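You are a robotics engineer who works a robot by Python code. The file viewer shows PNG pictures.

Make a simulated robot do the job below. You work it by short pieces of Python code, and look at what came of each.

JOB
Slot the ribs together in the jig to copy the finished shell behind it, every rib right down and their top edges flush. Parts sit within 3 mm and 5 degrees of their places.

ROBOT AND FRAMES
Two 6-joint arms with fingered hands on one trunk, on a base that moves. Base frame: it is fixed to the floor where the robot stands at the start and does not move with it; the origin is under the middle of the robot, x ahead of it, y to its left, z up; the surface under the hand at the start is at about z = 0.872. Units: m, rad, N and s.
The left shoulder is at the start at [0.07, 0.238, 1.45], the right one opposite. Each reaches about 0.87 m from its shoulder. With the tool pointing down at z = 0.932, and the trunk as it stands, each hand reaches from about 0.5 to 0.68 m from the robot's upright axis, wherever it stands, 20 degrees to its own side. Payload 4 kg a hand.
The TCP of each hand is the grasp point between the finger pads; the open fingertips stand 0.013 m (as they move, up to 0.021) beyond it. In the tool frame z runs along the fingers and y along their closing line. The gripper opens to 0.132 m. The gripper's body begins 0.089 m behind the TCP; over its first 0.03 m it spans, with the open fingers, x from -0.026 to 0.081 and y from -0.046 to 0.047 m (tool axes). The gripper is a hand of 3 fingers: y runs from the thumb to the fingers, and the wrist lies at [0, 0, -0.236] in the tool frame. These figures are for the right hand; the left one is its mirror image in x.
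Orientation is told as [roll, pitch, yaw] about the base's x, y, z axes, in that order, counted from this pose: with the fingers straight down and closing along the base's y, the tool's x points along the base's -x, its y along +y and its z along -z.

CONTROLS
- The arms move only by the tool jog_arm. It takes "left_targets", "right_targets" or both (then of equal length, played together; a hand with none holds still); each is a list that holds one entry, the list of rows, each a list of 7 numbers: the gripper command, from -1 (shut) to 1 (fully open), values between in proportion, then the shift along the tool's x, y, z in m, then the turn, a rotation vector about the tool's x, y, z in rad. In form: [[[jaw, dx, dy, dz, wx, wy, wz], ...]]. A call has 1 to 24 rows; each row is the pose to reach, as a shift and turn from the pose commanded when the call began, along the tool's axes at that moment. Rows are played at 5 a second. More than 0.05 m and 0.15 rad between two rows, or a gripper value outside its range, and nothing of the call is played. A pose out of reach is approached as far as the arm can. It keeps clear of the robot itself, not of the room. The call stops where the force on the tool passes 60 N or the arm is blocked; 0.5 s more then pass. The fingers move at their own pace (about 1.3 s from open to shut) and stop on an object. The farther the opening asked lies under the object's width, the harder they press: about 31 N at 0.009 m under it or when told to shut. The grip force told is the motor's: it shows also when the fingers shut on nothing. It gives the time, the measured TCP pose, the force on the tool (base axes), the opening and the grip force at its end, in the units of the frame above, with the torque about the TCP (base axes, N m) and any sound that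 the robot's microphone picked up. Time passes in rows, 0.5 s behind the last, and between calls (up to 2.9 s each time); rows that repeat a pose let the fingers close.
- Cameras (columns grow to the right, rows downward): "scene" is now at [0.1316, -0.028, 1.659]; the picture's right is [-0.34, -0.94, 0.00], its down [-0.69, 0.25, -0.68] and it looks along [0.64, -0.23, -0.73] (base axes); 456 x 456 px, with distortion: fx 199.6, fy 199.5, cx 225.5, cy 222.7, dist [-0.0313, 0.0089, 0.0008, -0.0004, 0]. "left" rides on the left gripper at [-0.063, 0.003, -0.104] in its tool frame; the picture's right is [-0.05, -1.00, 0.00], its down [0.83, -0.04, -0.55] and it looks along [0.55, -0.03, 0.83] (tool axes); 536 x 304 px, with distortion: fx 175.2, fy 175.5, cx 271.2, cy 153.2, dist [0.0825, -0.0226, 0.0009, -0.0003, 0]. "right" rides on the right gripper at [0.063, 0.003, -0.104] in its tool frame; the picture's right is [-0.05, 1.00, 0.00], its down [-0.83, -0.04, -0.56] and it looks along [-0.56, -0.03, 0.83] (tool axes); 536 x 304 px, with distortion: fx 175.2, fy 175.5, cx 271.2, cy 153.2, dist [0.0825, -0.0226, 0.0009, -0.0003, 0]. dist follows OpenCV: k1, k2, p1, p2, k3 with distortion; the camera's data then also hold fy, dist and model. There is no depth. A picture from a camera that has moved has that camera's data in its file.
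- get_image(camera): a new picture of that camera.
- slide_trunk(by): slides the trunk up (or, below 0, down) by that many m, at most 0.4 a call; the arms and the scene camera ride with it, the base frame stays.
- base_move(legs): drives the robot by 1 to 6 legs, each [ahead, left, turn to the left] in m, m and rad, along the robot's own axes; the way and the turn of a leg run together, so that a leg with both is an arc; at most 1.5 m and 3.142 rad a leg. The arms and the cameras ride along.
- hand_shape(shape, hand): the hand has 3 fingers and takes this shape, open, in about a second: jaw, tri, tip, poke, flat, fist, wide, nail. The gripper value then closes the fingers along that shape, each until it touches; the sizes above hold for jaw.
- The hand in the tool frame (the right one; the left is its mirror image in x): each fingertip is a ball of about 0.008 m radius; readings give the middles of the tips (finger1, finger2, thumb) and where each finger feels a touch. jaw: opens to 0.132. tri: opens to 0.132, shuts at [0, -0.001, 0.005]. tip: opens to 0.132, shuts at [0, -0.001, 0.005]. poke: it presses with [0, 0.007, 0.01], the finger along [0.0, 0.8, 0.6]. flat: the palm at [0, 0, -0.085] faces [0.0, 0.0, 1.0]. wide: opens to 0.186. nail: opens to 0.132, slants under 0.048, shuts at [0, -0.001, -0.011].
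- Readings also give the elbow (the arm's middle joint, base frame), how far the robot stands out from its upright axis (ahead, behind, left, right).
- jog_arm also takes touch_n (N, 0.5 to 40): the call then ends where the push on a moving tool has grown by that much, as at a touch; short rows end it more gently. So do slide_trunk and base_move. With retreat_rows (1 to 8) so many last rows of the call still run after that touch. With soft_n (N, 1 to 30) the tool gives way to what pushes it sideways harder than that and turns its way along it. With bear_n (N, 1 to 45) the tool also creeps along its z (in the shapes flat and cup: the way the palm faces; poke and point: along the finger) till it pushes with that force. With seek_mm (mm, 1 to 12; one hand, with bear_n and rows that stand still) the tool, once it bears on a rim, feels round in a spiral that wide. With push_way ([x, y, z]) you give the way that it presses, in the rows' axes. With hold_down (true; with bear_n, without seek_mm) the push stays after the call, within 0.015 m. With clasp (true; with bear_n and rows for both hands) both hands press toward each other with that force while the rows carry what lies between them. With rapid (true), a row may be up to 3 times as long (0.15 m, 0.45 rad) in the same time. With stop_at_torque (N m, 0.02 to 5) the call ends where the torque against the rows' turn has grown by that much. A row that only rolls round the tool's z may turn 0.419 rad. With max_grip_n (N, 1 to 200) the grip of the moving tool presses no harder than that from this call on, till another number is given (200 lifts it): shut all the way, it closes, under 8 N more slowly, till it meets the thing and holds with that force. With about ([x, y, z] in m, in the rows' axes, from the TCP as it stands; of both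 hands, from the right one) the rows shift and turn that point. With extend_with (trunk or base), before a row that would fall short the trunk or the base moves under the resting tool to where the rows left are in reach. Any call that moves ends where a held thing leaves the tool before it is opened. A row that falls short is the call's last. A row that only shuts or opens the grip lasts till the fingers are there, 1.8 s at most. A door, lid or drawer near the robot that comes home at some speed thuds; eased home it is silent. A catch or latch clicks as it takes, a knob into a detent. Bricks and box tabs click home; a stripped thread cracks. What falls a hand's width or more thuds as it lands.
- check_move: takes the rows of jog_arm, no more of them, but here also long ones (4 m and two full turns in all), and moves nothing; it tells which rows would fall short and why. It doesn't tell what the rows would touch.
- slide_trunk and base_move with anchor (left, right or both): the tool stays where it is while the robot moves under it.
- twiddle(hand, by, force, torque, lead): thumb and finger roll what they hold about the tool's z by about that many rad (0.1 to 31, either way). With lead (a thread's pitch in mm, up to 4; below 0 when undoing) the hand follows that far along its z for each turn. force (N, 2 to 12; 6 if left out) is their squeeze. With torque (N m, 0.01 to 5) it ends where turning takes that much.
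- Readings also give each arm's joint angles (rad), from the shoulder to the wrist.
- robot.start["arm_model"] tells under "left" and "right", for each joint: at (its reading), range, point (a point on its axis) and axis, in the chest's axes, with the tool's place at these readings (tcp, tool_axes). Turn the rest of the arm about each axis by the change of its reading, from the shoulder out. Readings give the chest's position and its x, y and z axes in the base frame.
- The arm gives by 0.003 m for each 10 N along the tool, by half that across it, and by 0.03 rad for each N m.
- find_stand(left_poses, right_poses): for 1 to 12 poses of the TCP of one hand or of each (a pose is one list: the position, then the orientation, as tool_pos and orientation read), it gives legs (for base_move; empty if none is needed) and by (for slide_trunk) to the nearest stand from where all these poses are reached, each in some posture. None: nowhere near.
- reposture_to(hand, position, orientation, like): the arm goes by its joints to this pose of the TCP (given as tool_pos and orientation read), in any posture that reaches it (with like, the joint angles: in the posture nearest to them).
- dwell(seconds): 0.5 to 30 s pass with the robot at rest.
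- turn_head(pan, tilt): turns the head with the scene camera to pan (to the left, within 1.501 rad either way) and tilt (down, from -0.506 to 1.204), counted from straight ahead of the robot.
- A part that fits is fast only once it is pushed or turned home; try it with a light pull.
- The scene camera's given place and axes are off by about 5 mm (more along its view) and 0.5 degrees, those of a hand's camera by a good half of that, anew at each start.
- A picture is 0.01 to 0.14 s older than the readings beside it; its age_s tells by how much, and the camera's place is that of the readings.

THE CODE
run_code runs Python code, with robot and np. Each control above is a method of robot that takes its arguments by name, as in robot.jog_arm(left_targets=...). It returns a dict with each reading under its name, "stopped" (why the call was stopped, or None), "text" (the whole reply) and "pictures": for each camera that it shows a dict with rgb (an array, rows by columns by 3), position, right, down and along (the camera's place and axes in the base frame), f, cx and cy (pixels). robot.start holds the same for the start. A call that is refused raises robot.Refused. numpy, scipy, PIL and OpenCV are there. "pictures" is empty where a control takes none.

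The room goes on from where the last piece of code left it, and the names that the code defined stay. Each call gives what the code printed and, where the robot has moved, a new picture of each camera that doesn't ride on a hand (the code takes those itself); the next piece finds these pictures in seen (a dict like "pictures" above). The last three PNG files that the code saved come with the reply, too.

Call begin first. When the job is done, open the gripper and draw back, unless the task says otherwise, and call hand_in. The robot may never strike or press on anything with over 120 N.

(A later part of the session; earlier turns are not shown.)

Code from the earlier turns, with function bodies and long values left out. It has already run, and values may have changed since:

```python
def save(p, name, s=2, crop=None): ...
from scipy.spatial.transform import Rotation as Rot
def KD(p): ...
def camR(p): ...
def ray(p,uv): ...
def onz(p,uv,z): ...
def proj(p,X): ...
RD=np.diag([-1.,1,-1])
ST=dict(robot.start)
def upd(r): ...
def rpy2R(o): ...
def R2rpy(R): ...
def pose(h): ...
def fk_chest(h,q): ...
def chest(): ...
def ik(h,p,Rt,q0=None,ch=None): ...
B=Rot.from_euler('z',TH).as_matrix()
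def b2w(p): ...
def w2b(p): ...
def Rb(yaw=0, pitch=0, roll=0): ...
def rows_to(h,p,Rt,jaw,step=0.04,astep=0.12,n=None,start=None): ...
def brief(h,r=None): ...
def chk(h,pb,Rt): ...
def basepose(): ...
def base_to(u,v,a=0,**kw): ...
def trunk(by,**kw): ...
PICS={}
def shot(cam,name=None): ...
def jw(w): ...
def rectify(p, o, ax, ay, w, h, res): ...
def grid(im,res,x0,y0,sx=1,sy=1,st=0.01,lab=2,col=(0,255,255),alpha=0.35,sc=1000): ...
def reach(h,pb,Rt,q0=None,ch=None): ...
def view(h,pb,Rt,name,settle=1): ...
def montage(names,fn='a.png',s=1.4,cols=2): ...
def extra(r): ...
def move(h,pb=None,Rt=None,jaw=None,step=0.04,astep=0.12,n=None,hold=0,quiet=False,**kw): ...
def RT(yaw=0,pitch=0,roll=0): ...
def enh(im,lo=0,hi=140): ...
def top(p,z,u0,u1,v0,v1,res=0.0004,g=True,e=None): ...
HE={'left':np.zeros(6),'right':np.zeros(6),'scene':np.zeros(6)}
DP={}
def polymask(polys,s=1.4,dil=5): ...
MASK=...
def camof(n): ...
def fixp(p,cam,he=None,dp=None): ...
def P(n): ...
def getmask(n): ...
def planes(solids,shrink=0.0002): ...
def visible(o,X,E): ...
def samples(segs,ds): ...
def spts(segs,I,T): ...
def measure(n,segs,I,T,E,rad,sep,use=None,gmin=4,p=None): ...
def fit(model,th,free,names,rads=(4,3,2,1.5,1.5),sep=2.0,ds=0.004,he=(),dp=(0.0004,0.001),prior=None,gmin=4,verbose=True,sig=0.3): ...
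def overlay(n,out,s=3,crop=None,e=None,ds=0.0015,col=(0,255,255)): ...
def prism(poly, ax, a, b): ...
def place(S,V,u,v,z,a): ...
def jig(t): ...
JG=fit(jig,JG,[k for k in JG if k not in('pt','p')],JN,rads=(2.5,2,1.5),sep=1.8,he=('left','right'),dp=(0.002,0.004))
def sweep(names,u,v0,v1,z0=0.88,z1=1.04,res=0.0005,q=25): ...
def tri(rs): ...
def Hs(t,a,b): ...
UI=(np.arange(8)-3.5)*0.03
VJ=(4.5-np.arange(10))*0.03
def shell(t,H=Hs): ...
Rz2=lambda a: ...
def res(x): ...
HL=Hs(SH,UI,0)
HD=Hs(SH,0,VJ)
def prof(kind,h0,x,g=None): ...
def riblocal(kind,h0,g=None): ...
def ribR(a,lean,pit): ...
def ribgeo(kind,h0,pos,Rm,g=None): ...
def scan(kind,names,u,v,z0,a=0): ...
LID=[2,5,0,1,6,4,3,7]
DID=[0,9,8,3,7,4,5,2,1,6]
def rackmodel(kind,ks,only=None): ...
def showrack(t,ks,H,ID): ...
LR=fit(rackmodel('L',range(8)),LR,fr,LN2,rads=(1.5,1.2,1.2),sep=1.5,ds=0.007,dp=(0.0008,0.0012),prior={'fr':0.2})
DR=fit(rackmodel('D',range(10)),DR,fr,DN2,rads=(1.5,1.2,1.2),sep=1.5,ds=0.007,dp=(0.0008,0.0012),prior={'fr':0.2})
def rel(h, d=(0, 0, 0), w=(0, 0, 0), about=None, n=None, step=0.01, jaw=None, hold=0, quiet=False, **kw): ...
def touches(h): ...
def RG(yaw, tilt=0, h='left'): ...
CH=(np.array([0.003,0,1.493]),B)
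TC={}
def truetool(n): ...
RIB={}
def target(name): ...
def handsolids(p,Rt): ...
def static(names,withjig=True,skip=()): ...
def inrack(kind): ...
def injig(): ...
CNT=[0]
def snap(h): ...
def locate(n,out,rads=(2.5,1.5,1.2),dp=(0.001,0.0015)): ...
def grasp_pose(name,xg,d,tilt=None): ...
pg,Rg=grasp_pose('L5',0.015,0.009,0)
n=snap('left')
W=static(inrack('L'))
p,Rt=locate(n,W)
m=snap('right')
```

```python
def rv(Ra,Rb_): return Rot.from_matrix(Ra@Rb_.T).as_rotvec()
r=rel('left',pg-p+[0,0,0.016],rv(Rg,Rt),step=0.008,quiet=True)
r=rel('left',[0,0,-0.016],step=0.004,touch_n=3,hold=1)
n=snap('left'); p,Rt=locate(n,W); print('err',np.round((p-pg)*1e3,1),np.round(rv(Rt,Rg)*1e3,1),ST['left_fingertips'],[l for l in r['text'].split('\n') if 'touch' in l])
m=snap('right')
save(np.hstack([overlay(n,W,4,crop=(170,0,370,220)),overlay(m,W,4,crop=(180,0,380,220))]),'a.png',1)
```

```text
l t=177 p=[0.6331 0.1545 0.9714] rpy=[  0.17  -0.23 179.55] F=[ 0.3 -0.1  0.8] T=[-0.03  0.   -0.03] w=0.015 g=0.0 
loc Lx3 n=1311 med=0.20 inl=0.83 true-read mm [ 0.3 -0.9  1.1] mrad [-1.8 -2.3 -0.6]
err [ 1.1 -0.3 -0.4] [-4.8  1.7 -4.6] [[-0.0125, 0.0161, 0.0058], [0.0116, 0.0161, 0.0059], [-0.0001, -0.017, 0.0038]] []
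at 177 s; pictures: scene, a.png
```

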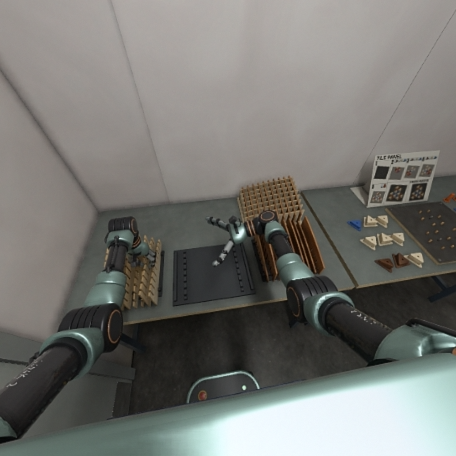

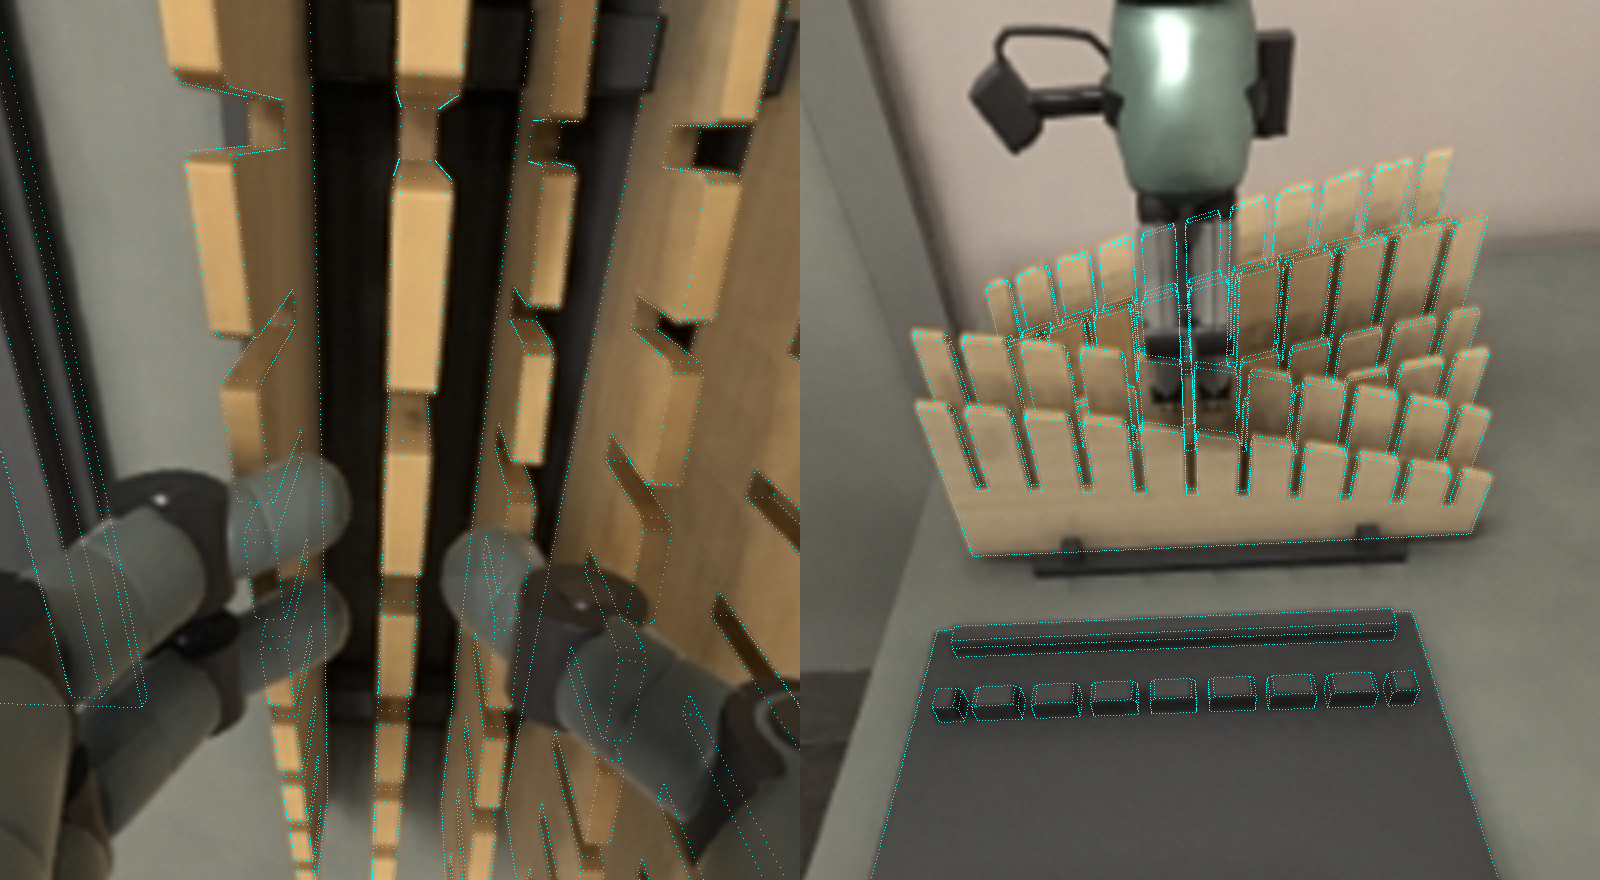

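```python
def tl(r): return [l for l in r['text'].split('\n') if 'touch' in l or 'fingertips' in l and l.startswith('left')]
r=rel('left',jaw=-1,hold=4); print(tl(r))
def held(name,names,guess,W,rads=(2.5,1.5,1.2),pri=(0.002,0.02),verbose=False):
    # fit the pose of one rib together with the cameras; W: static scene
    r=RIB[name]; S0,V0=riblocal(r['kind'],r['h']); p0,R0=guess
    def m(t):
        Rm=Rot.from_rotvec([t['a'],t['b'],t['c']]).as_matrix()@R0; c0=R0@[0,0,r['h']]; pos=p0+c0+[t['x'],t['y'],t['z']]-Rm@[0,0,r['h']]; m.out=(pos,Rm)
        return np.concatenate([W[0],S0@Rm.T+pos]),W[1]+[v@Rm.T+pos for v in V0]
    t=fit(m,dict.fromkeys('xyzabc',0.),list('xyzabc'),names,rads=rads,sep=1.5,ds=0.004,dp=(0.001,0.0015),verbose=verbose,prior=dict(zip('xyzabc',[pri[0]]*3+[pri[1]]*3)))
    held.geo=m(t); held.sd=np.array([fit.info['sd'][k] for k in'xyzabc']); return m.out
def rib_err(pr,tg):
    (p,Rr),(p0,R0)=pr,tg; return p-p0, rv(Rr,R0)
def pe(e): return f"d={np.round(e[0]*1e3,2)} mm  rot={np.round(np.degrees(e[1]),2)} deg"
def both(): return [snap('left'),snap('right')]
def withhand(W,n):
    p,Rt=truetool(n); return W[0],W[1]+[v for v in handsolids(p,Rt)[:7]]
name='L5'; W=static(inrack('L'),skip=[name]); r0=(RIB[name]['pos'],RIB[name]['R'])
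ns=both(); pr=held(name,ns,r0,W); print('closed',pe(rib_err(pr,r0)),held.sd*1e3)
def inhand(pr,n):
    p,Rt=truetool(n); return Rt.T@(pr[0]-p),Rt.T@pr[1]
def fromhand(ih,n=None):
    p,Rt=truetool(n) if n else (w2b(pose('left')[0]),B.T@pose('left')[1]); return p+Rt@ih[0],Rt@ih[1]
IH=inhand(pr,ns[0]); print(IH[0],np.degrees(Rot.from_matrix(IH[1]@RD).as_rotvec()))
r=rel('left',[0,0,0.025],step=0.004,touch_n=8,hold=2); print(tl(r))
ns=both(); pr=held(name,ns,fromhand(IH,ns[0]),W); print('lifted',pe(rib_err(pr,r0)),held.sd*1e3)
IH=inhand(pr,ns[0]); print(IH[0],np.degrees(Rot.from_matrix(IH[1]@RD).as_rotvec()))
save(np.hstack([overlay(ns[0],held.geo,4,crop=(170,0,370,220)),overlay(ns[1],held.geo,4,crop=(180,0,380,220))]),'a.png',1)
```

```text
l t=179 p=[0.6327 0.1547 0.9724] rpy=[ -0.06  -0.23 179.55] F=[-1.   1.  -0.6] T=[ 0.14 -0.05  0.09] w=0.0 g=31.1 
['left_fingertips: [[-0.0121, 0.0038, 0.004], [0.011, 0.0044, 0.0035], [0.0003, -0.0061, 0.0021]]', 'left_touch: [[-0.0109, -0.0011, 0.004], [0.0102, -0.0006, 0.0042], [0.0023, -0.0069, 0.0067]]']
closed d=[-0.55 -0.52  1.72] mm  rot=[-0.74  0.78  0.13] deg [0.2376 0.0927 0.3563 1.6855 3.115  0.9874]
[0.0139 0.0008 0.1004] [-0.6959 -0.5824 -0.2265]
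l t=181 p=[0.6314 0.1544 0.9979] rpy=[  0.23  -0.17 179.5 ] F=[ 1.2  0.4 -0.4] T=[ 0.03 -0.02  0.07] w=0.0 g=30.7 
['left_fingertips: [[-0.0124, 0.0019, 0.0029], [0.0124, 0.0017, 0.0032], [-0.0002, -0.0064, 0.0024]]', 'left_touch: [[-0.0114, -0.0028, 0.0049], [0.011, -0.0036, 0.0039], [0.0007, -0.0068, 0.005]]']
lifted d=[-0.72 -1.73 28.48] mm  rot=[-1.2   0.53 -0.57] deg [0.1224 0.1849 0.3692 5.544  2.6279 1.8273]
[0.0141 0.001  0.099 ] [-0.9806 -0.3537  0.4202]
at 181 s; pictures: scene, a.png
```

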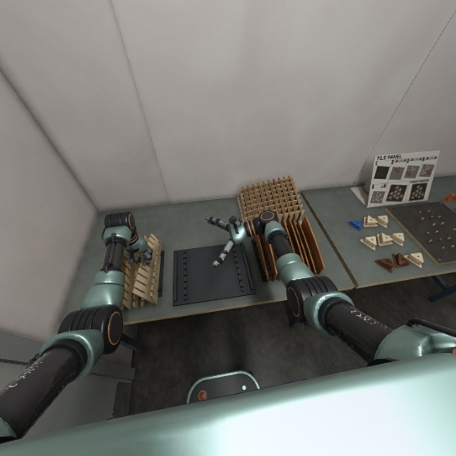

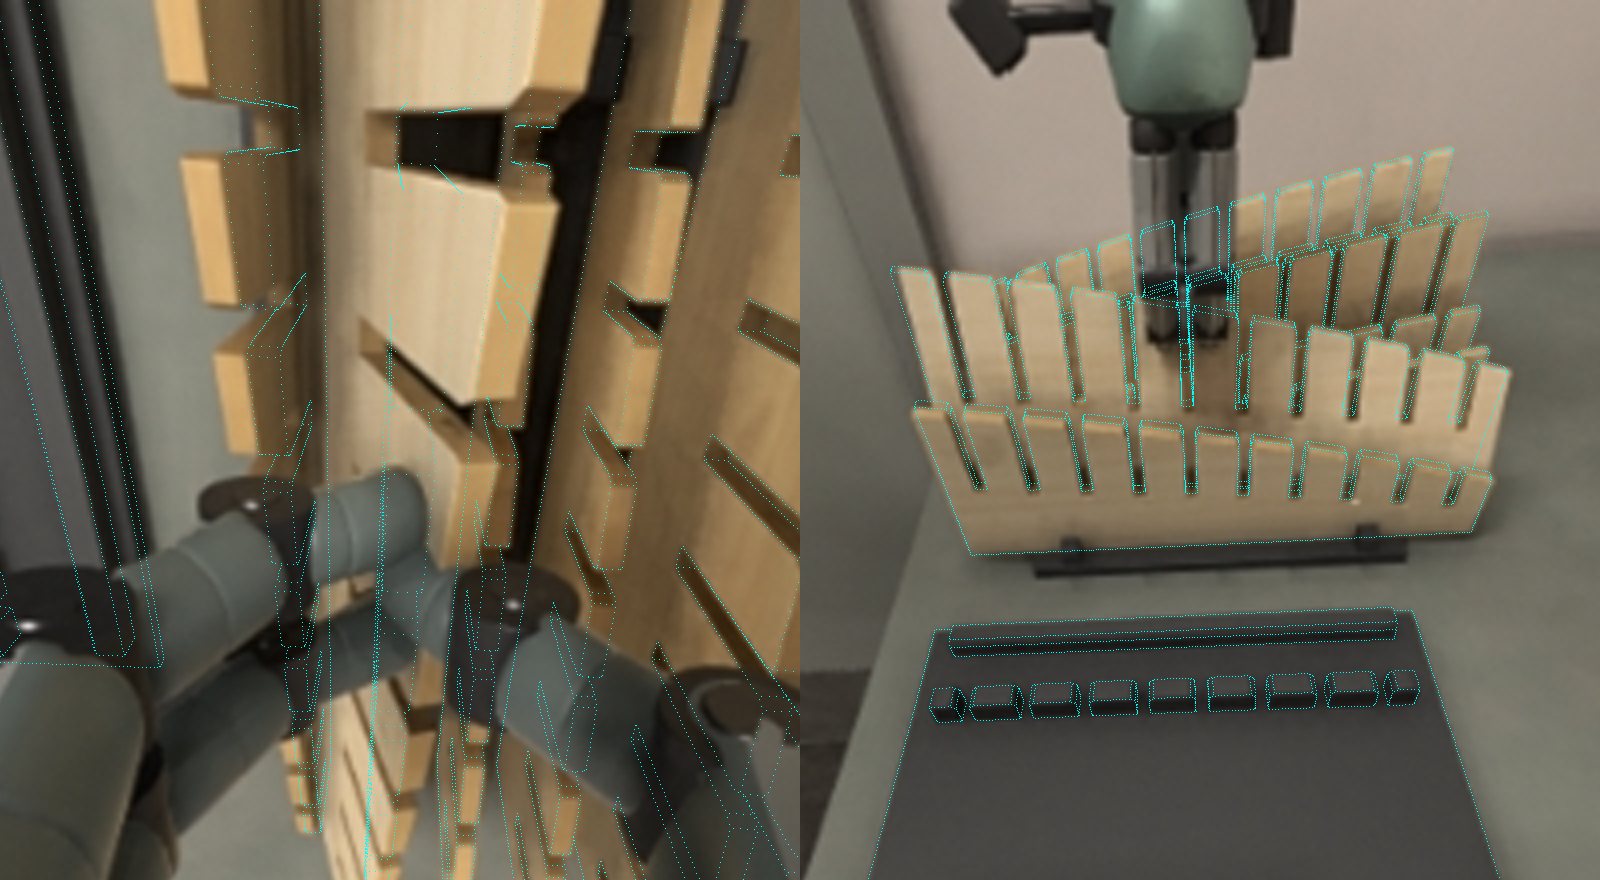

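```python
def about(pr,w,c):
    Q=Rot.from_rotvec(w).as_matrix(); return c+Q@(pr[0]-c),Q@pr[1]
ptool,Rtool=truetool(ns[0]); g0=(r0[0]+[0,0,0.027],r0[1]); best=[]
for ang in(-10,-13,-16,-19):
    for dv in(0.005,0.008):
        for n in ns: DP.pop(n,None)
        g=about(g0,[np.radians(ang),0,0],ptool-[0,0,0.004]); g=(g[0]+[0,dv,0],g[1])
        pr=held(name,ns,g,W,rads=(5,3,2,1.5,1.2),pri=(0.004,0.06)); best.append((fit.info['inl']*fit.info['n'],pr)); print(ang,dv,round(best[-1][0]),pe(rib_err(pr,r0)))
pr=held(name,ns,max(best,key=lambda x:x[0])[1],W)
print(inhand(pr,ns[0]))
save(np.hstack([overlay(ns[0],held.geo,4,crop=(170,0,370,304)),overlay(ns[1],held.geo,4,crop=(180,0,380,304))]),'a.png',1)
```

```text
-10 0.005 2113 d=[  0.6  -13.86  27.95] mm  rot=[-11.76  -0.4   -1.22] deg
-10 0.008 2050 d=[-0.48 -6.47 26.84] mm  rot=[-8.86  0.27  0.01] deg
-13 0.005 2137 d=[  0.42 -18.65  29.39] mm  rot=[-14.46  -0.24  -0.73] deg
-13 0.008 2058 d=[  0.63 -11.56  27.32] mm  rot=[-10.82  -0.36  -0.87] deg
-16 0.005 2177 d=[  0.36 -23.41  30.4 ] mm  rot=[-17.44  -0.14  -0.01] deg
-16 0.008 2126 d=[  0.33 -18.84  29.39] mm  rot=[-14.88  -0.4   -0.93] deg
-19 0.005 2179 d=[  0.37 -23.45  30.39] mm  rot=[-17.46  -0.14  -0.  ] deg
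-19 0.008 2138 d=[  0.11 -28.57  32.39] mm  rot=[-22.42  -0.12  -0.12] deg
(array([0.0153, 0.0227, 0.0972]), array([[-1.    ,  0.0012, -0.0071],
       [ 0.0032,  0.9551, -0.2963],
       [ 0.0065, -0.2963, -0.9551]]))
at 181 s; pictures: a.png
```

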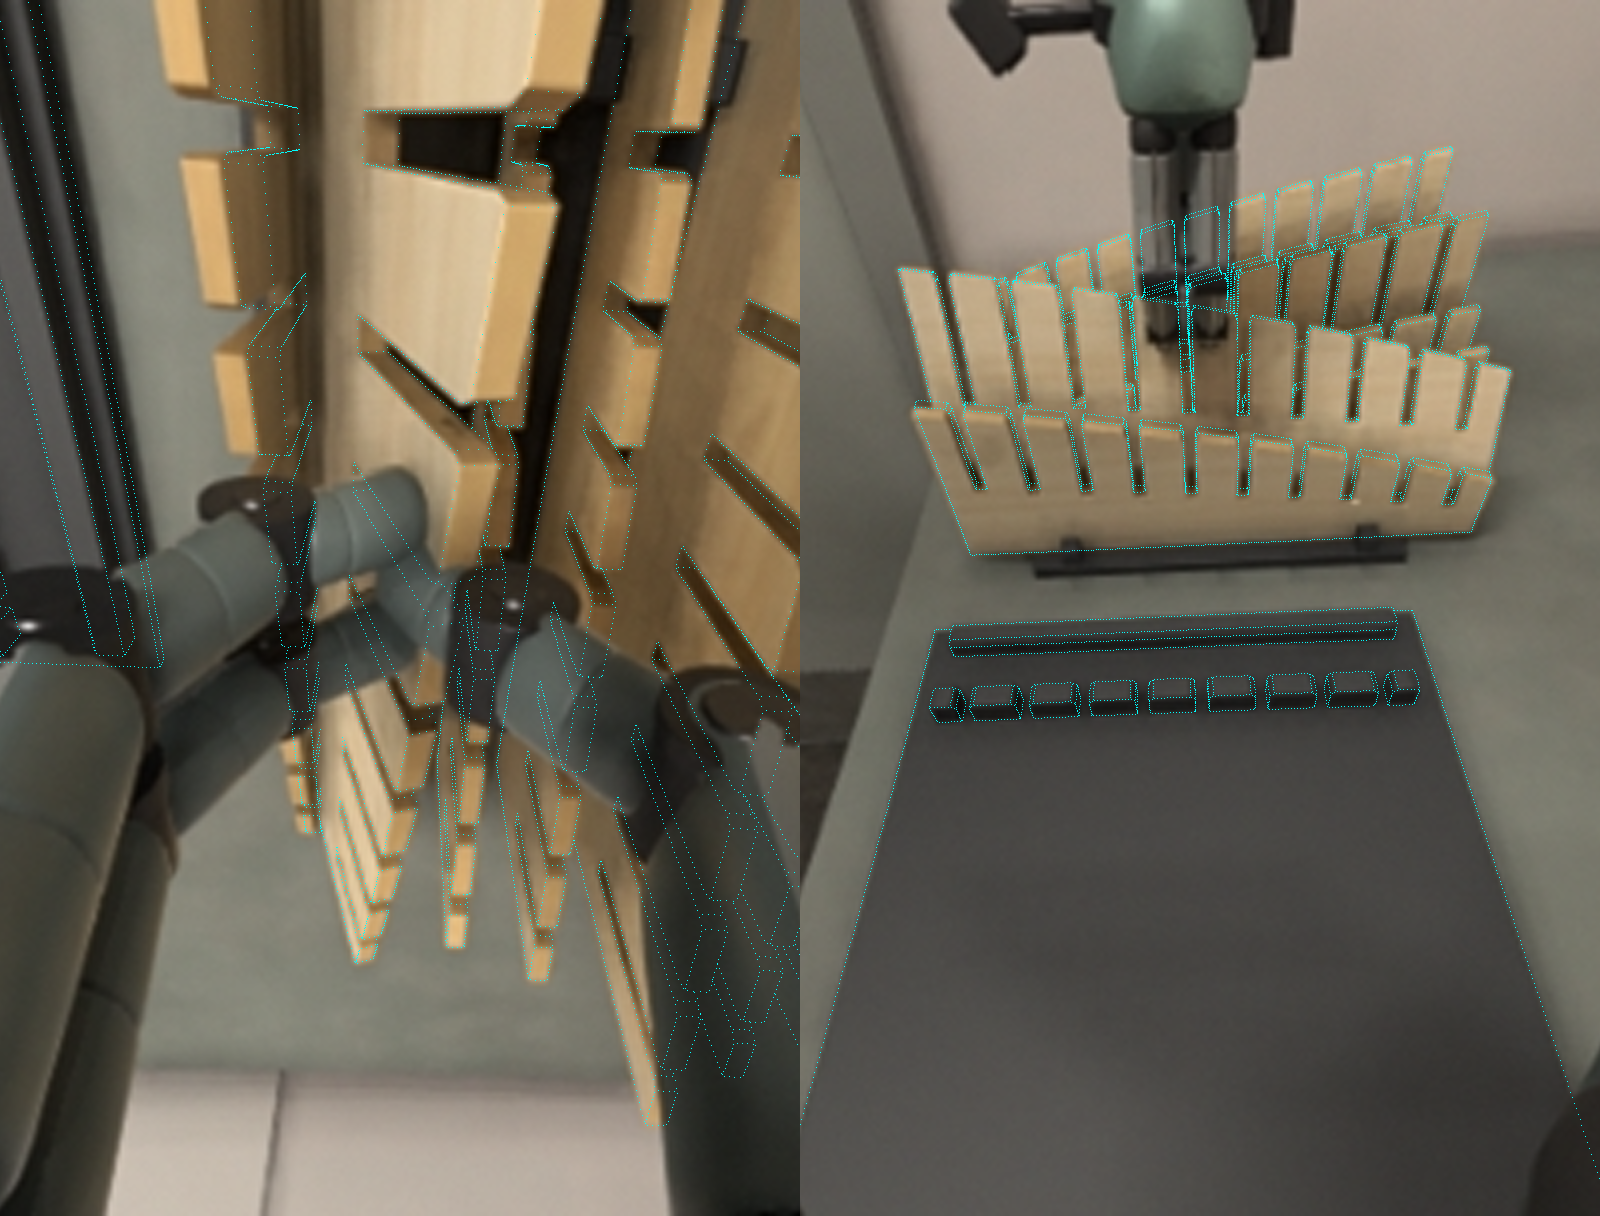

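```python
r=rel('left',jaw=-1,hold=5,max_grip_n=8); print(tl(r))
IH=inhand(pr,ns[0])
def measure_held(name,W,IH,leans=(0,),show=True,rads=(3,2,1.5,1.2),fn='a.png'):
    ns=both(); ptool,Rtool=truetool(ns[0]); best=[]
    for a in leans:
        for n in ns: DP.pop(n,None)
        g=about(fromhand(IH,ns[0]),Rtool[:,0]*np.radians(a),ptool+Rtool@[0,0,0.004])
        pr=held(name,ns,g,W,rads=rads,pri=(0.004,0.06)); best.append((fit.info['inl']*fit.info['n'],pr,{n:DP.get(n) for n in ns}))
    b=max(best,key=lambda x:x[0]); DP.update({k:v for k,v in b[2].items() if v is not None}); pr=b[1]
    if len(leans)>1: pr=held(name,ns,pr,W,rads=(1.2,))
    ih=inhand(pr,ns[0]); print(f"held n={fit.info['n']} inl={fit.info['inl']:.2f} sd={np.round(held.sd*1e3,1)} in-hand pos {np.round(ih[0]*1e3,1)} rot {np.round(np.degrees(Rot.from_matrix(ih[1]@RD).as_rotvec()),2)}")
    if show: save(np.hstack([overlay(ns[0],held.geo,3.5,crop=(160,0,380,304)),overlay(ns[1],held.geo,3.5,crop=(160,0,400,304))]),fn,1)
    return pr,ih,ns
pr,IH,ns=measure_held(name,W,IH,leans=(0,4,8,12,16,-4,-8,-12,-16)); print(pe(rib_err(pr,r0)))
```

```text
l t=182 p=[0.6314 0.1543 0.9979] rpy=[  0.23  -0.17 179.5 ] F=[ 0.   0.6 -2.3] T=[-0.01  0.01 -0.02] w=0.0 g=8.4 
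['left_fingertips: [[-0.0121, 0.003, 0.0042], [0.0122, 0.0023, 0.0038], [-0.0002, -0.0064, 0.0024]]', 'left_touch: [[-0.0124, -0.0029, 0.0046], [0.0124, -0.0023, 0.0053], [-0.0003, -0.0079, 0.0027]]']
held n=2595 inl=0.84 sd=[0.1 0.1 0.3 2.2 2.7 1.4] in-hand pos [ 14.7  13.8 100.1] rot [-11.48   0.09   0.64]
d=[ -0.23 -14.76  27.37] mm  rot=[-11.75   0.13  -0.87] deg
at 182 s; pictures: scene, a.png
```

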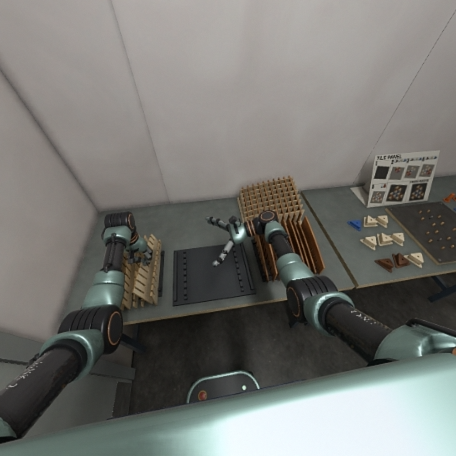

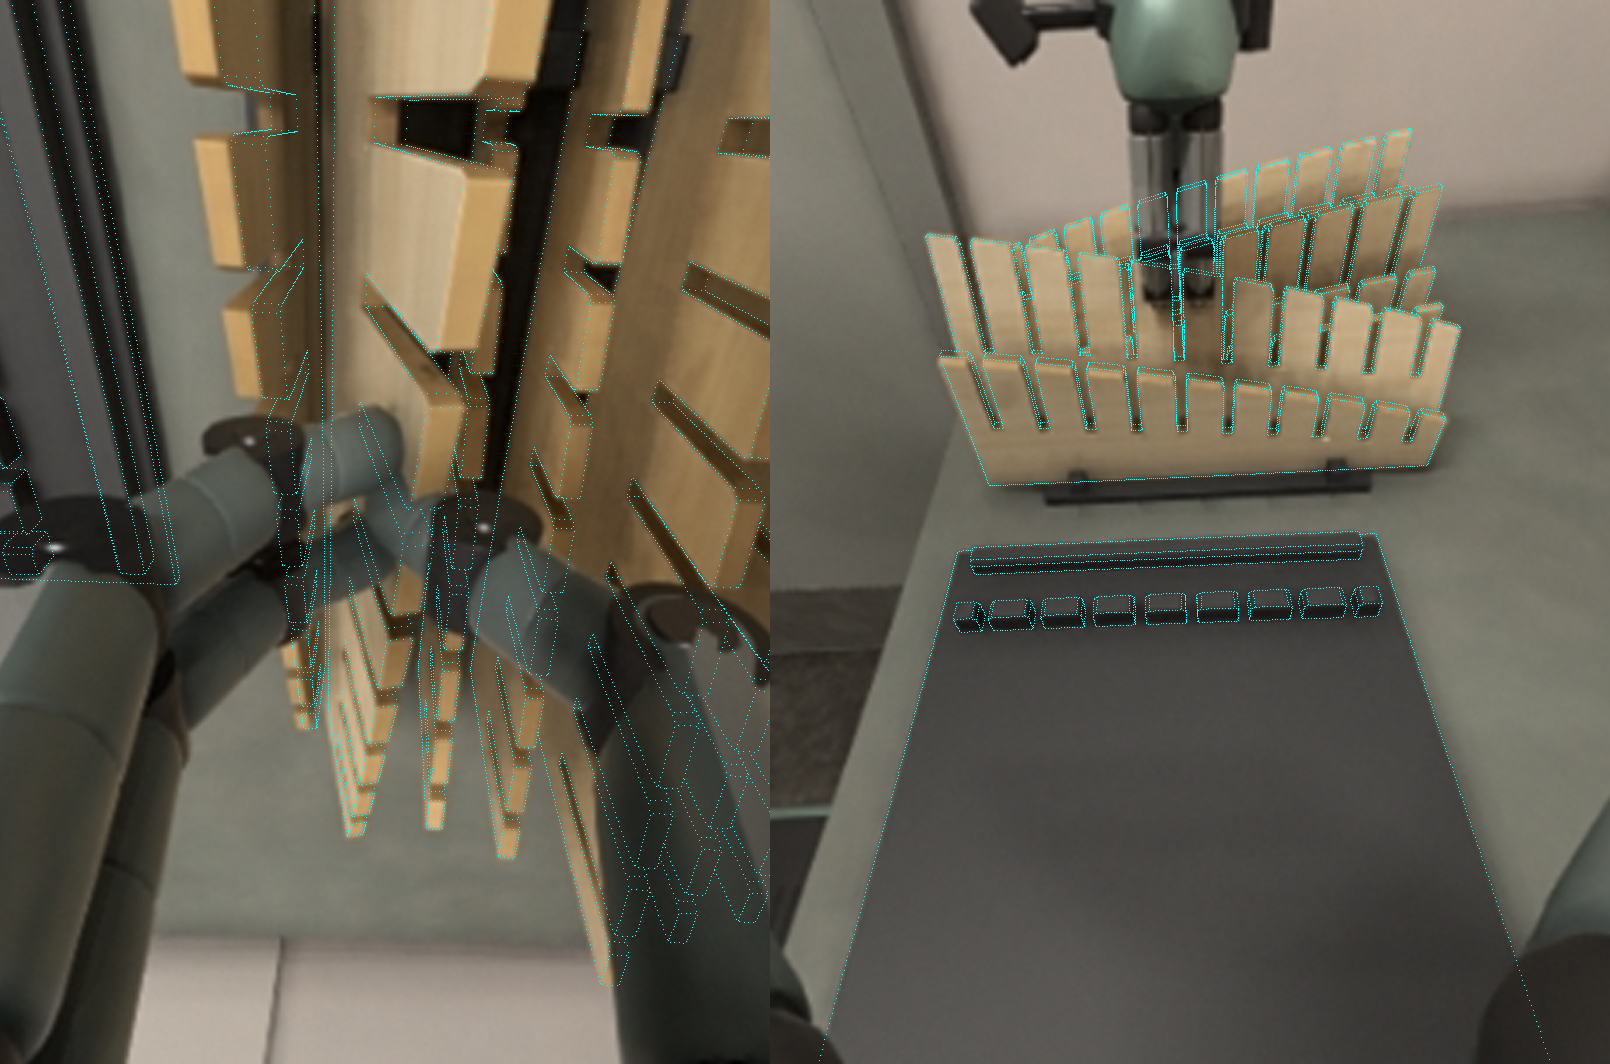

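```python
def correct(pr,tg,gain=1.0,**kw):
    d,w=rib_err(tg,pr); return rel('left',d*gain,w*gain,about=pr[0],quiet=True,**kw)
tg=(r0[0]+[0,0,0.027],r0[1])
correct(pr,tg,n=8,hold=2,touch_n=5)
pr,IH,ns=measure_held(name,W,IH,leans=(0,4,-4)); print(pe(rib_err(pr,tg))); brief('left')
```

```text
held n=2464 inl=0.84 sd=[0.1 0.1 0.3 2.  2.7 1.2] in-hand pos [14.7 17.4 99.4] rot [-13.64   0.1    0.49]
d=[ 0.61 -4.43 -0.  ] mm  rot=[-2.2  -0.23  0.05] deg
l t=184 p=[0.6325 0.1469 0.9972] rpy=[ -11.57    0.23 -179.76] F=[ 0.7 -0.1 -1.5] T=[-0.02  0.04  0.05] w=0.0 g=7.9
at 184 s; pictures: scene, a.png
```

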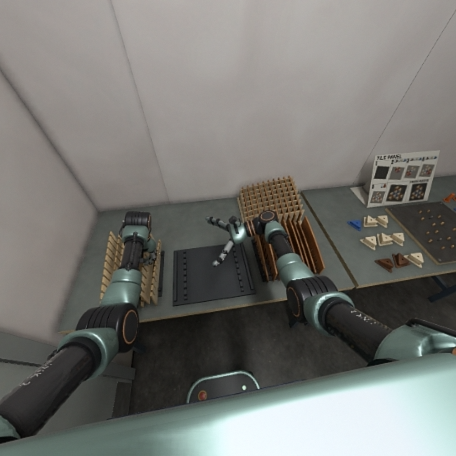

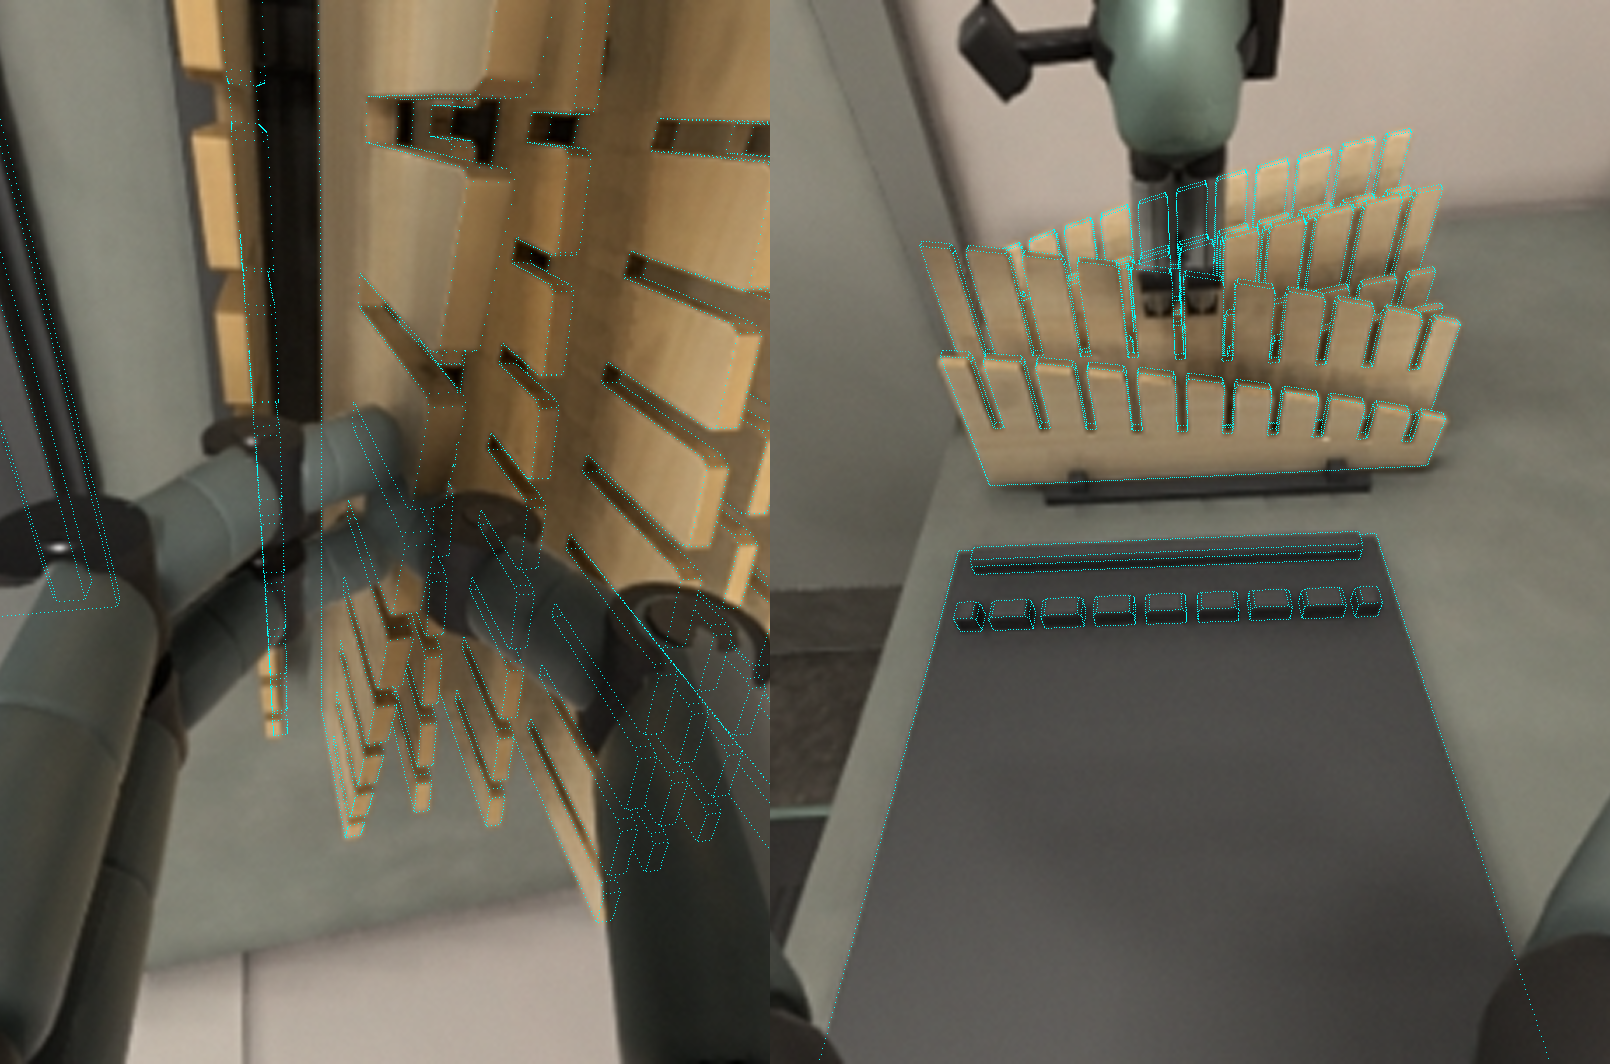

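```python
W2=static(inrack('L'),skip=['L5','L2']); s_,v_=ribgeo('L',RIB['L5']['h'],*pr); W2=(np.concatenate([W2[0],s_]),W2[1]+v_)
q0=(RIB['L2']['pos'].copy(),RIB['L2']['R'].copy()); q=held('L2',ns,about(q0,[np.radians(3.5),0,0],q0[0]),W2,rads=(4,3,2,1.2),pri=(0.004,0.06)); print('L2',pe(rib_err(q,q0)),held.sd*1e3)
RIB['L2'].update(pos=q[0],R=q[1]); W=static(inrack('L'),skip=[name])
tg=(r0[0]+[0,0,0.021],r0[1])
for it in range(2):
    correct(pr,tg,n=4,hold=2,touch_n=4)
    pr,IH,ns=measure_held(name,W,IH); print(pe(rib_err(pr,tg))); brief('left')
```

```text
L2 d=[0.25 0.43 0.47] mm  rot=[ 4.36 -0.01 -0.02] deg [0.1208 0.1244 0.2845 2.2299 2.2547 1.5773]
held n=2560 inl=0.88 sd=[0.1 0.1 0.3 2.  2.2 1.3] in-hand pos [14.7 17.5 99.3] rot [-13.64   0.1    0.52]
d=[0.14 1.1  0.94] mm  rot=[ 0.25 -0.02  0.05] deg
l t=186 p=[0.6331 0.1484 0.9919] rpy=[ -13.92   -0.11 -179.64] F=[-0.1 -0.7 -1.6] T=[-0.02 -0.01  0.  ] w=0.0 g=8.0 
held n=2559 inl=0.87 sd=[0.1 0.1 0.3 1.9 2.2 1.2] in-hand pos [14.8 18.6 99. ] rot [-14.     0.17   0.52]
d=[-0.19 -1.43 -0.43] mm  rot=[-0.63  0.06  0.05] deg
l t=187 p=[0.6323 0.1477 0.992 ] rpy=[ -13.46   -0.23 -179.64] F=[ 0.6  0.3 -1. ] T=[-0.02  0.05  0.04] w=0.0 g=7.6
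at 187 s; pictures: scene, a.png
```

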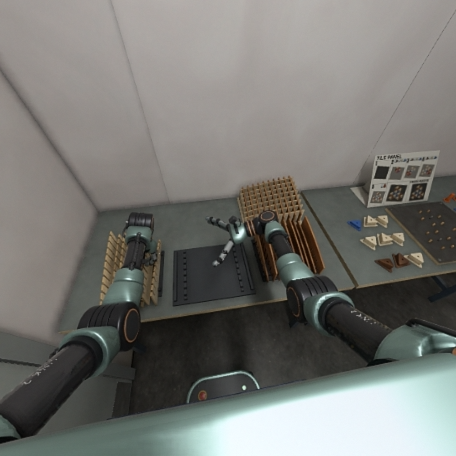

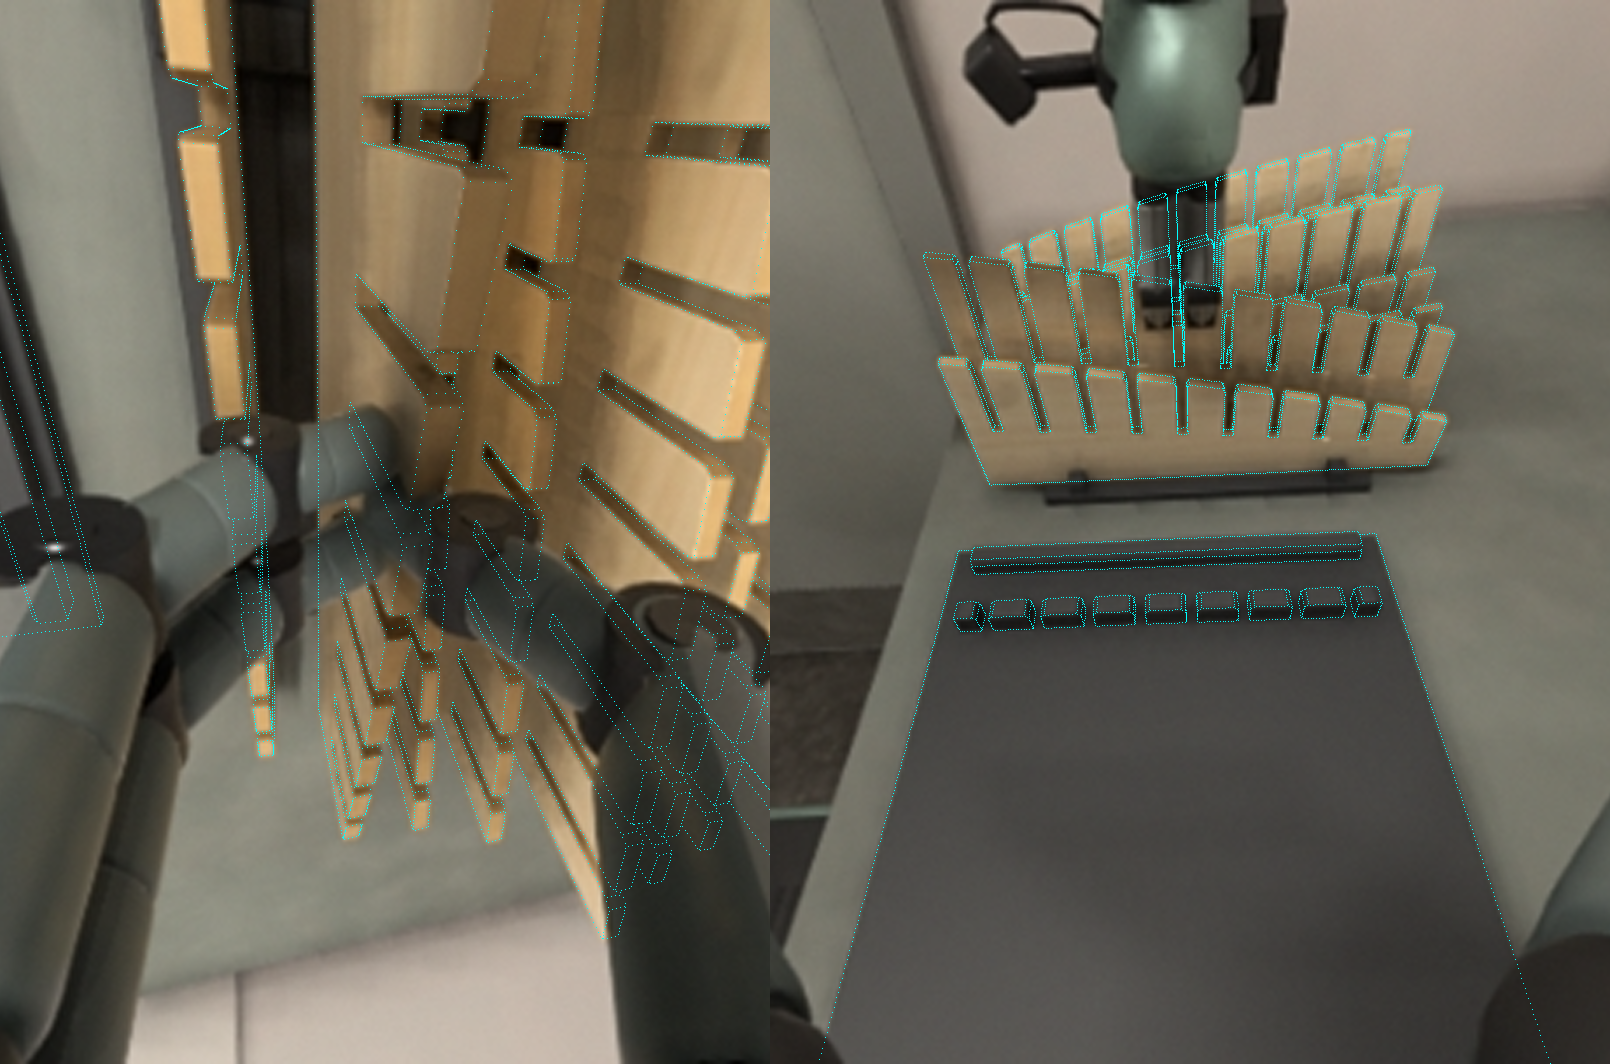

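```python
r=rel('left',[0,0.001,-0.001],quiet=True)
r=rel('left',[0,0,-0.021],step=0.002,touch_n=3); print(tl(r))
pr,IH,ns=measure_held(name,W,IH); print(pe(rib_err(pr,r0)))
```

```text
l t=190 p=[0.6326 0.1485 0.9709] rpy=[ -13.46   -0.23 -179.64] F=[-1.3  0.6 -1.1] T=[0.01 0.01 0.01] w=0.0 g=8.4 STOP:stopped in row 11 (left hand): the force on the tool changed by as much as was asked; the commanded pose now lies on the row's line, as far along as the tool got
   >> stopped in row 11 (left hand): the force on the tool changed by as much as was asked; the commanded pose now lies on the row's line, as far along as the tool got
['left_fingertips: [[-0.0116, 0.0039, 0.0048], [0.0125, 0.0037, 0.0048], [-0.0001, -0.005, 0.0024]]', 'left_touch: [[-0.011, -0.0019, 0.0071], [0.0122, -0.0021, 0.0069], [-0.0005, -0.0076, 0.0019]]']
held n=2571 inl=0.86 sd=[0.1 0.1 0.3 2.1 2.1 1.4] in-hand pos [14.8 18.4 99.1] rot [-13.93   0.15   0.36]
d=[ 0.14 -0.25  0.19] mm  rot=[-0.6   0.07  0.2 ] deg
at 190 s; pictures: scene, a.png
```

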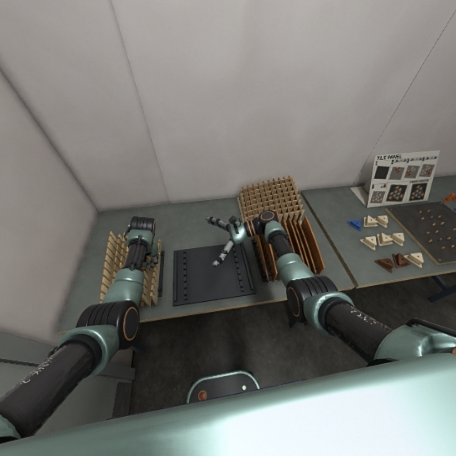

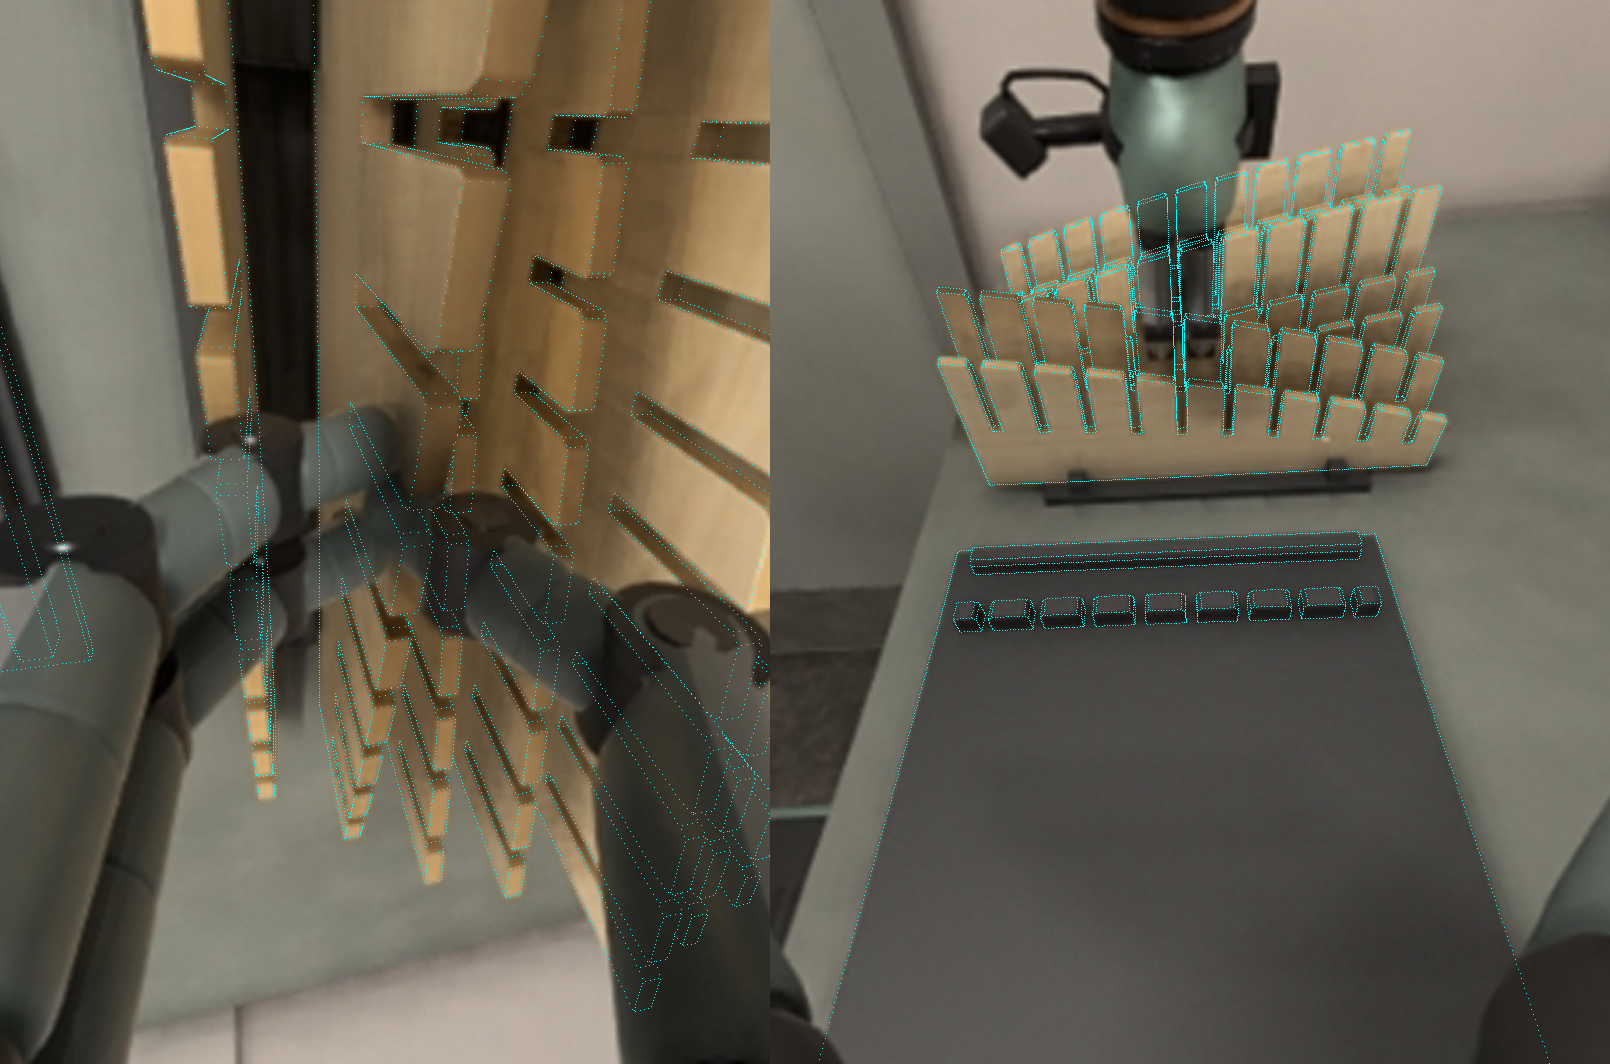

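```python
ims=[]
for w in(0.006,0.014,0.024):
    r=rel('left',jaw=jw(w),hold=2); print(tl(r))
    ns=both(); q=held(name,ns,pr,W,rads=(5,3,2,1.2),pri=(0.004,0.06)); print(pe(rib_err(q,r0)),fit.info['inl']); pr=q
    ims.append(overlay(ns[0],held.geo,3,crop=(180,0,360,260)))
save(np.hstack(ims),'a.png',1)
```

```text
l t=192 p=[0.6326 0.1484 0.971 ] rpy=[ -13.46   -0.23 -179.64] F=[-0.4  0.3 -1.3] T=[-0.05 -0.01 -0.05] w=0.0068 g=0.0 
['left_fingertips: [[-0.0116, 0.0092, 0.0053], [0.0127, 0.0097, 0.0054], [0.0004, -0.0116, 0.0027]]', 'left_touch: [-, -, [0.0008, -0.0118, 0.0014]]']
d=[0.71 0.71 1.28] mm  rot=[-0.98 -0.16  1.04] deg 0.8504482477587612
l t=193 p=[0.6313 0.1484 0.9713] rpy=[ -13.35   -0.23 -179.64] F=[-0.  -2.2 -0.4] T=[-0.08 -0.03 -0.01] w=0.0161 g=0.0 
['left_fingertips: [[-0.0119, 0.0144, 0.0047], [0.0117, 0.0146, 0.0052], [-0.0002, -0.0188, 0.0036]]', 'left_touch: [-, -, [-0.0001, -0.0201, 0.0019]]']
d=[-0.75 -0.52  3.09] mm  rot=[-3.36  0.78  0.31] deg 0.8475506756756757
l t=194 p=[0.6306 0.1463 0.9703] rpy=[ -13.24   -0.23 -179.76] F=[-0.  -3.3 -1.7] T=[-0.12 -0.02  0.02] w=0.026 g=0.1 
['left_fingertips: [[-0.0125, 0.0184, 0.005], [0.0124, 0.0198, 0.0049], [-0.0003, -0.0225, 0.0041]]', 'left_touch: [[-0.0132, 0.0254, 0.0088], -, [0.0008, -0.0234, 0.0014]]']
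d=[ 0.25 -0.38  3.22] mm  rot=[-4.94  0.08  0.28] deg 0.8233520034467902
at 194 s; pictures: scene, a.png
```

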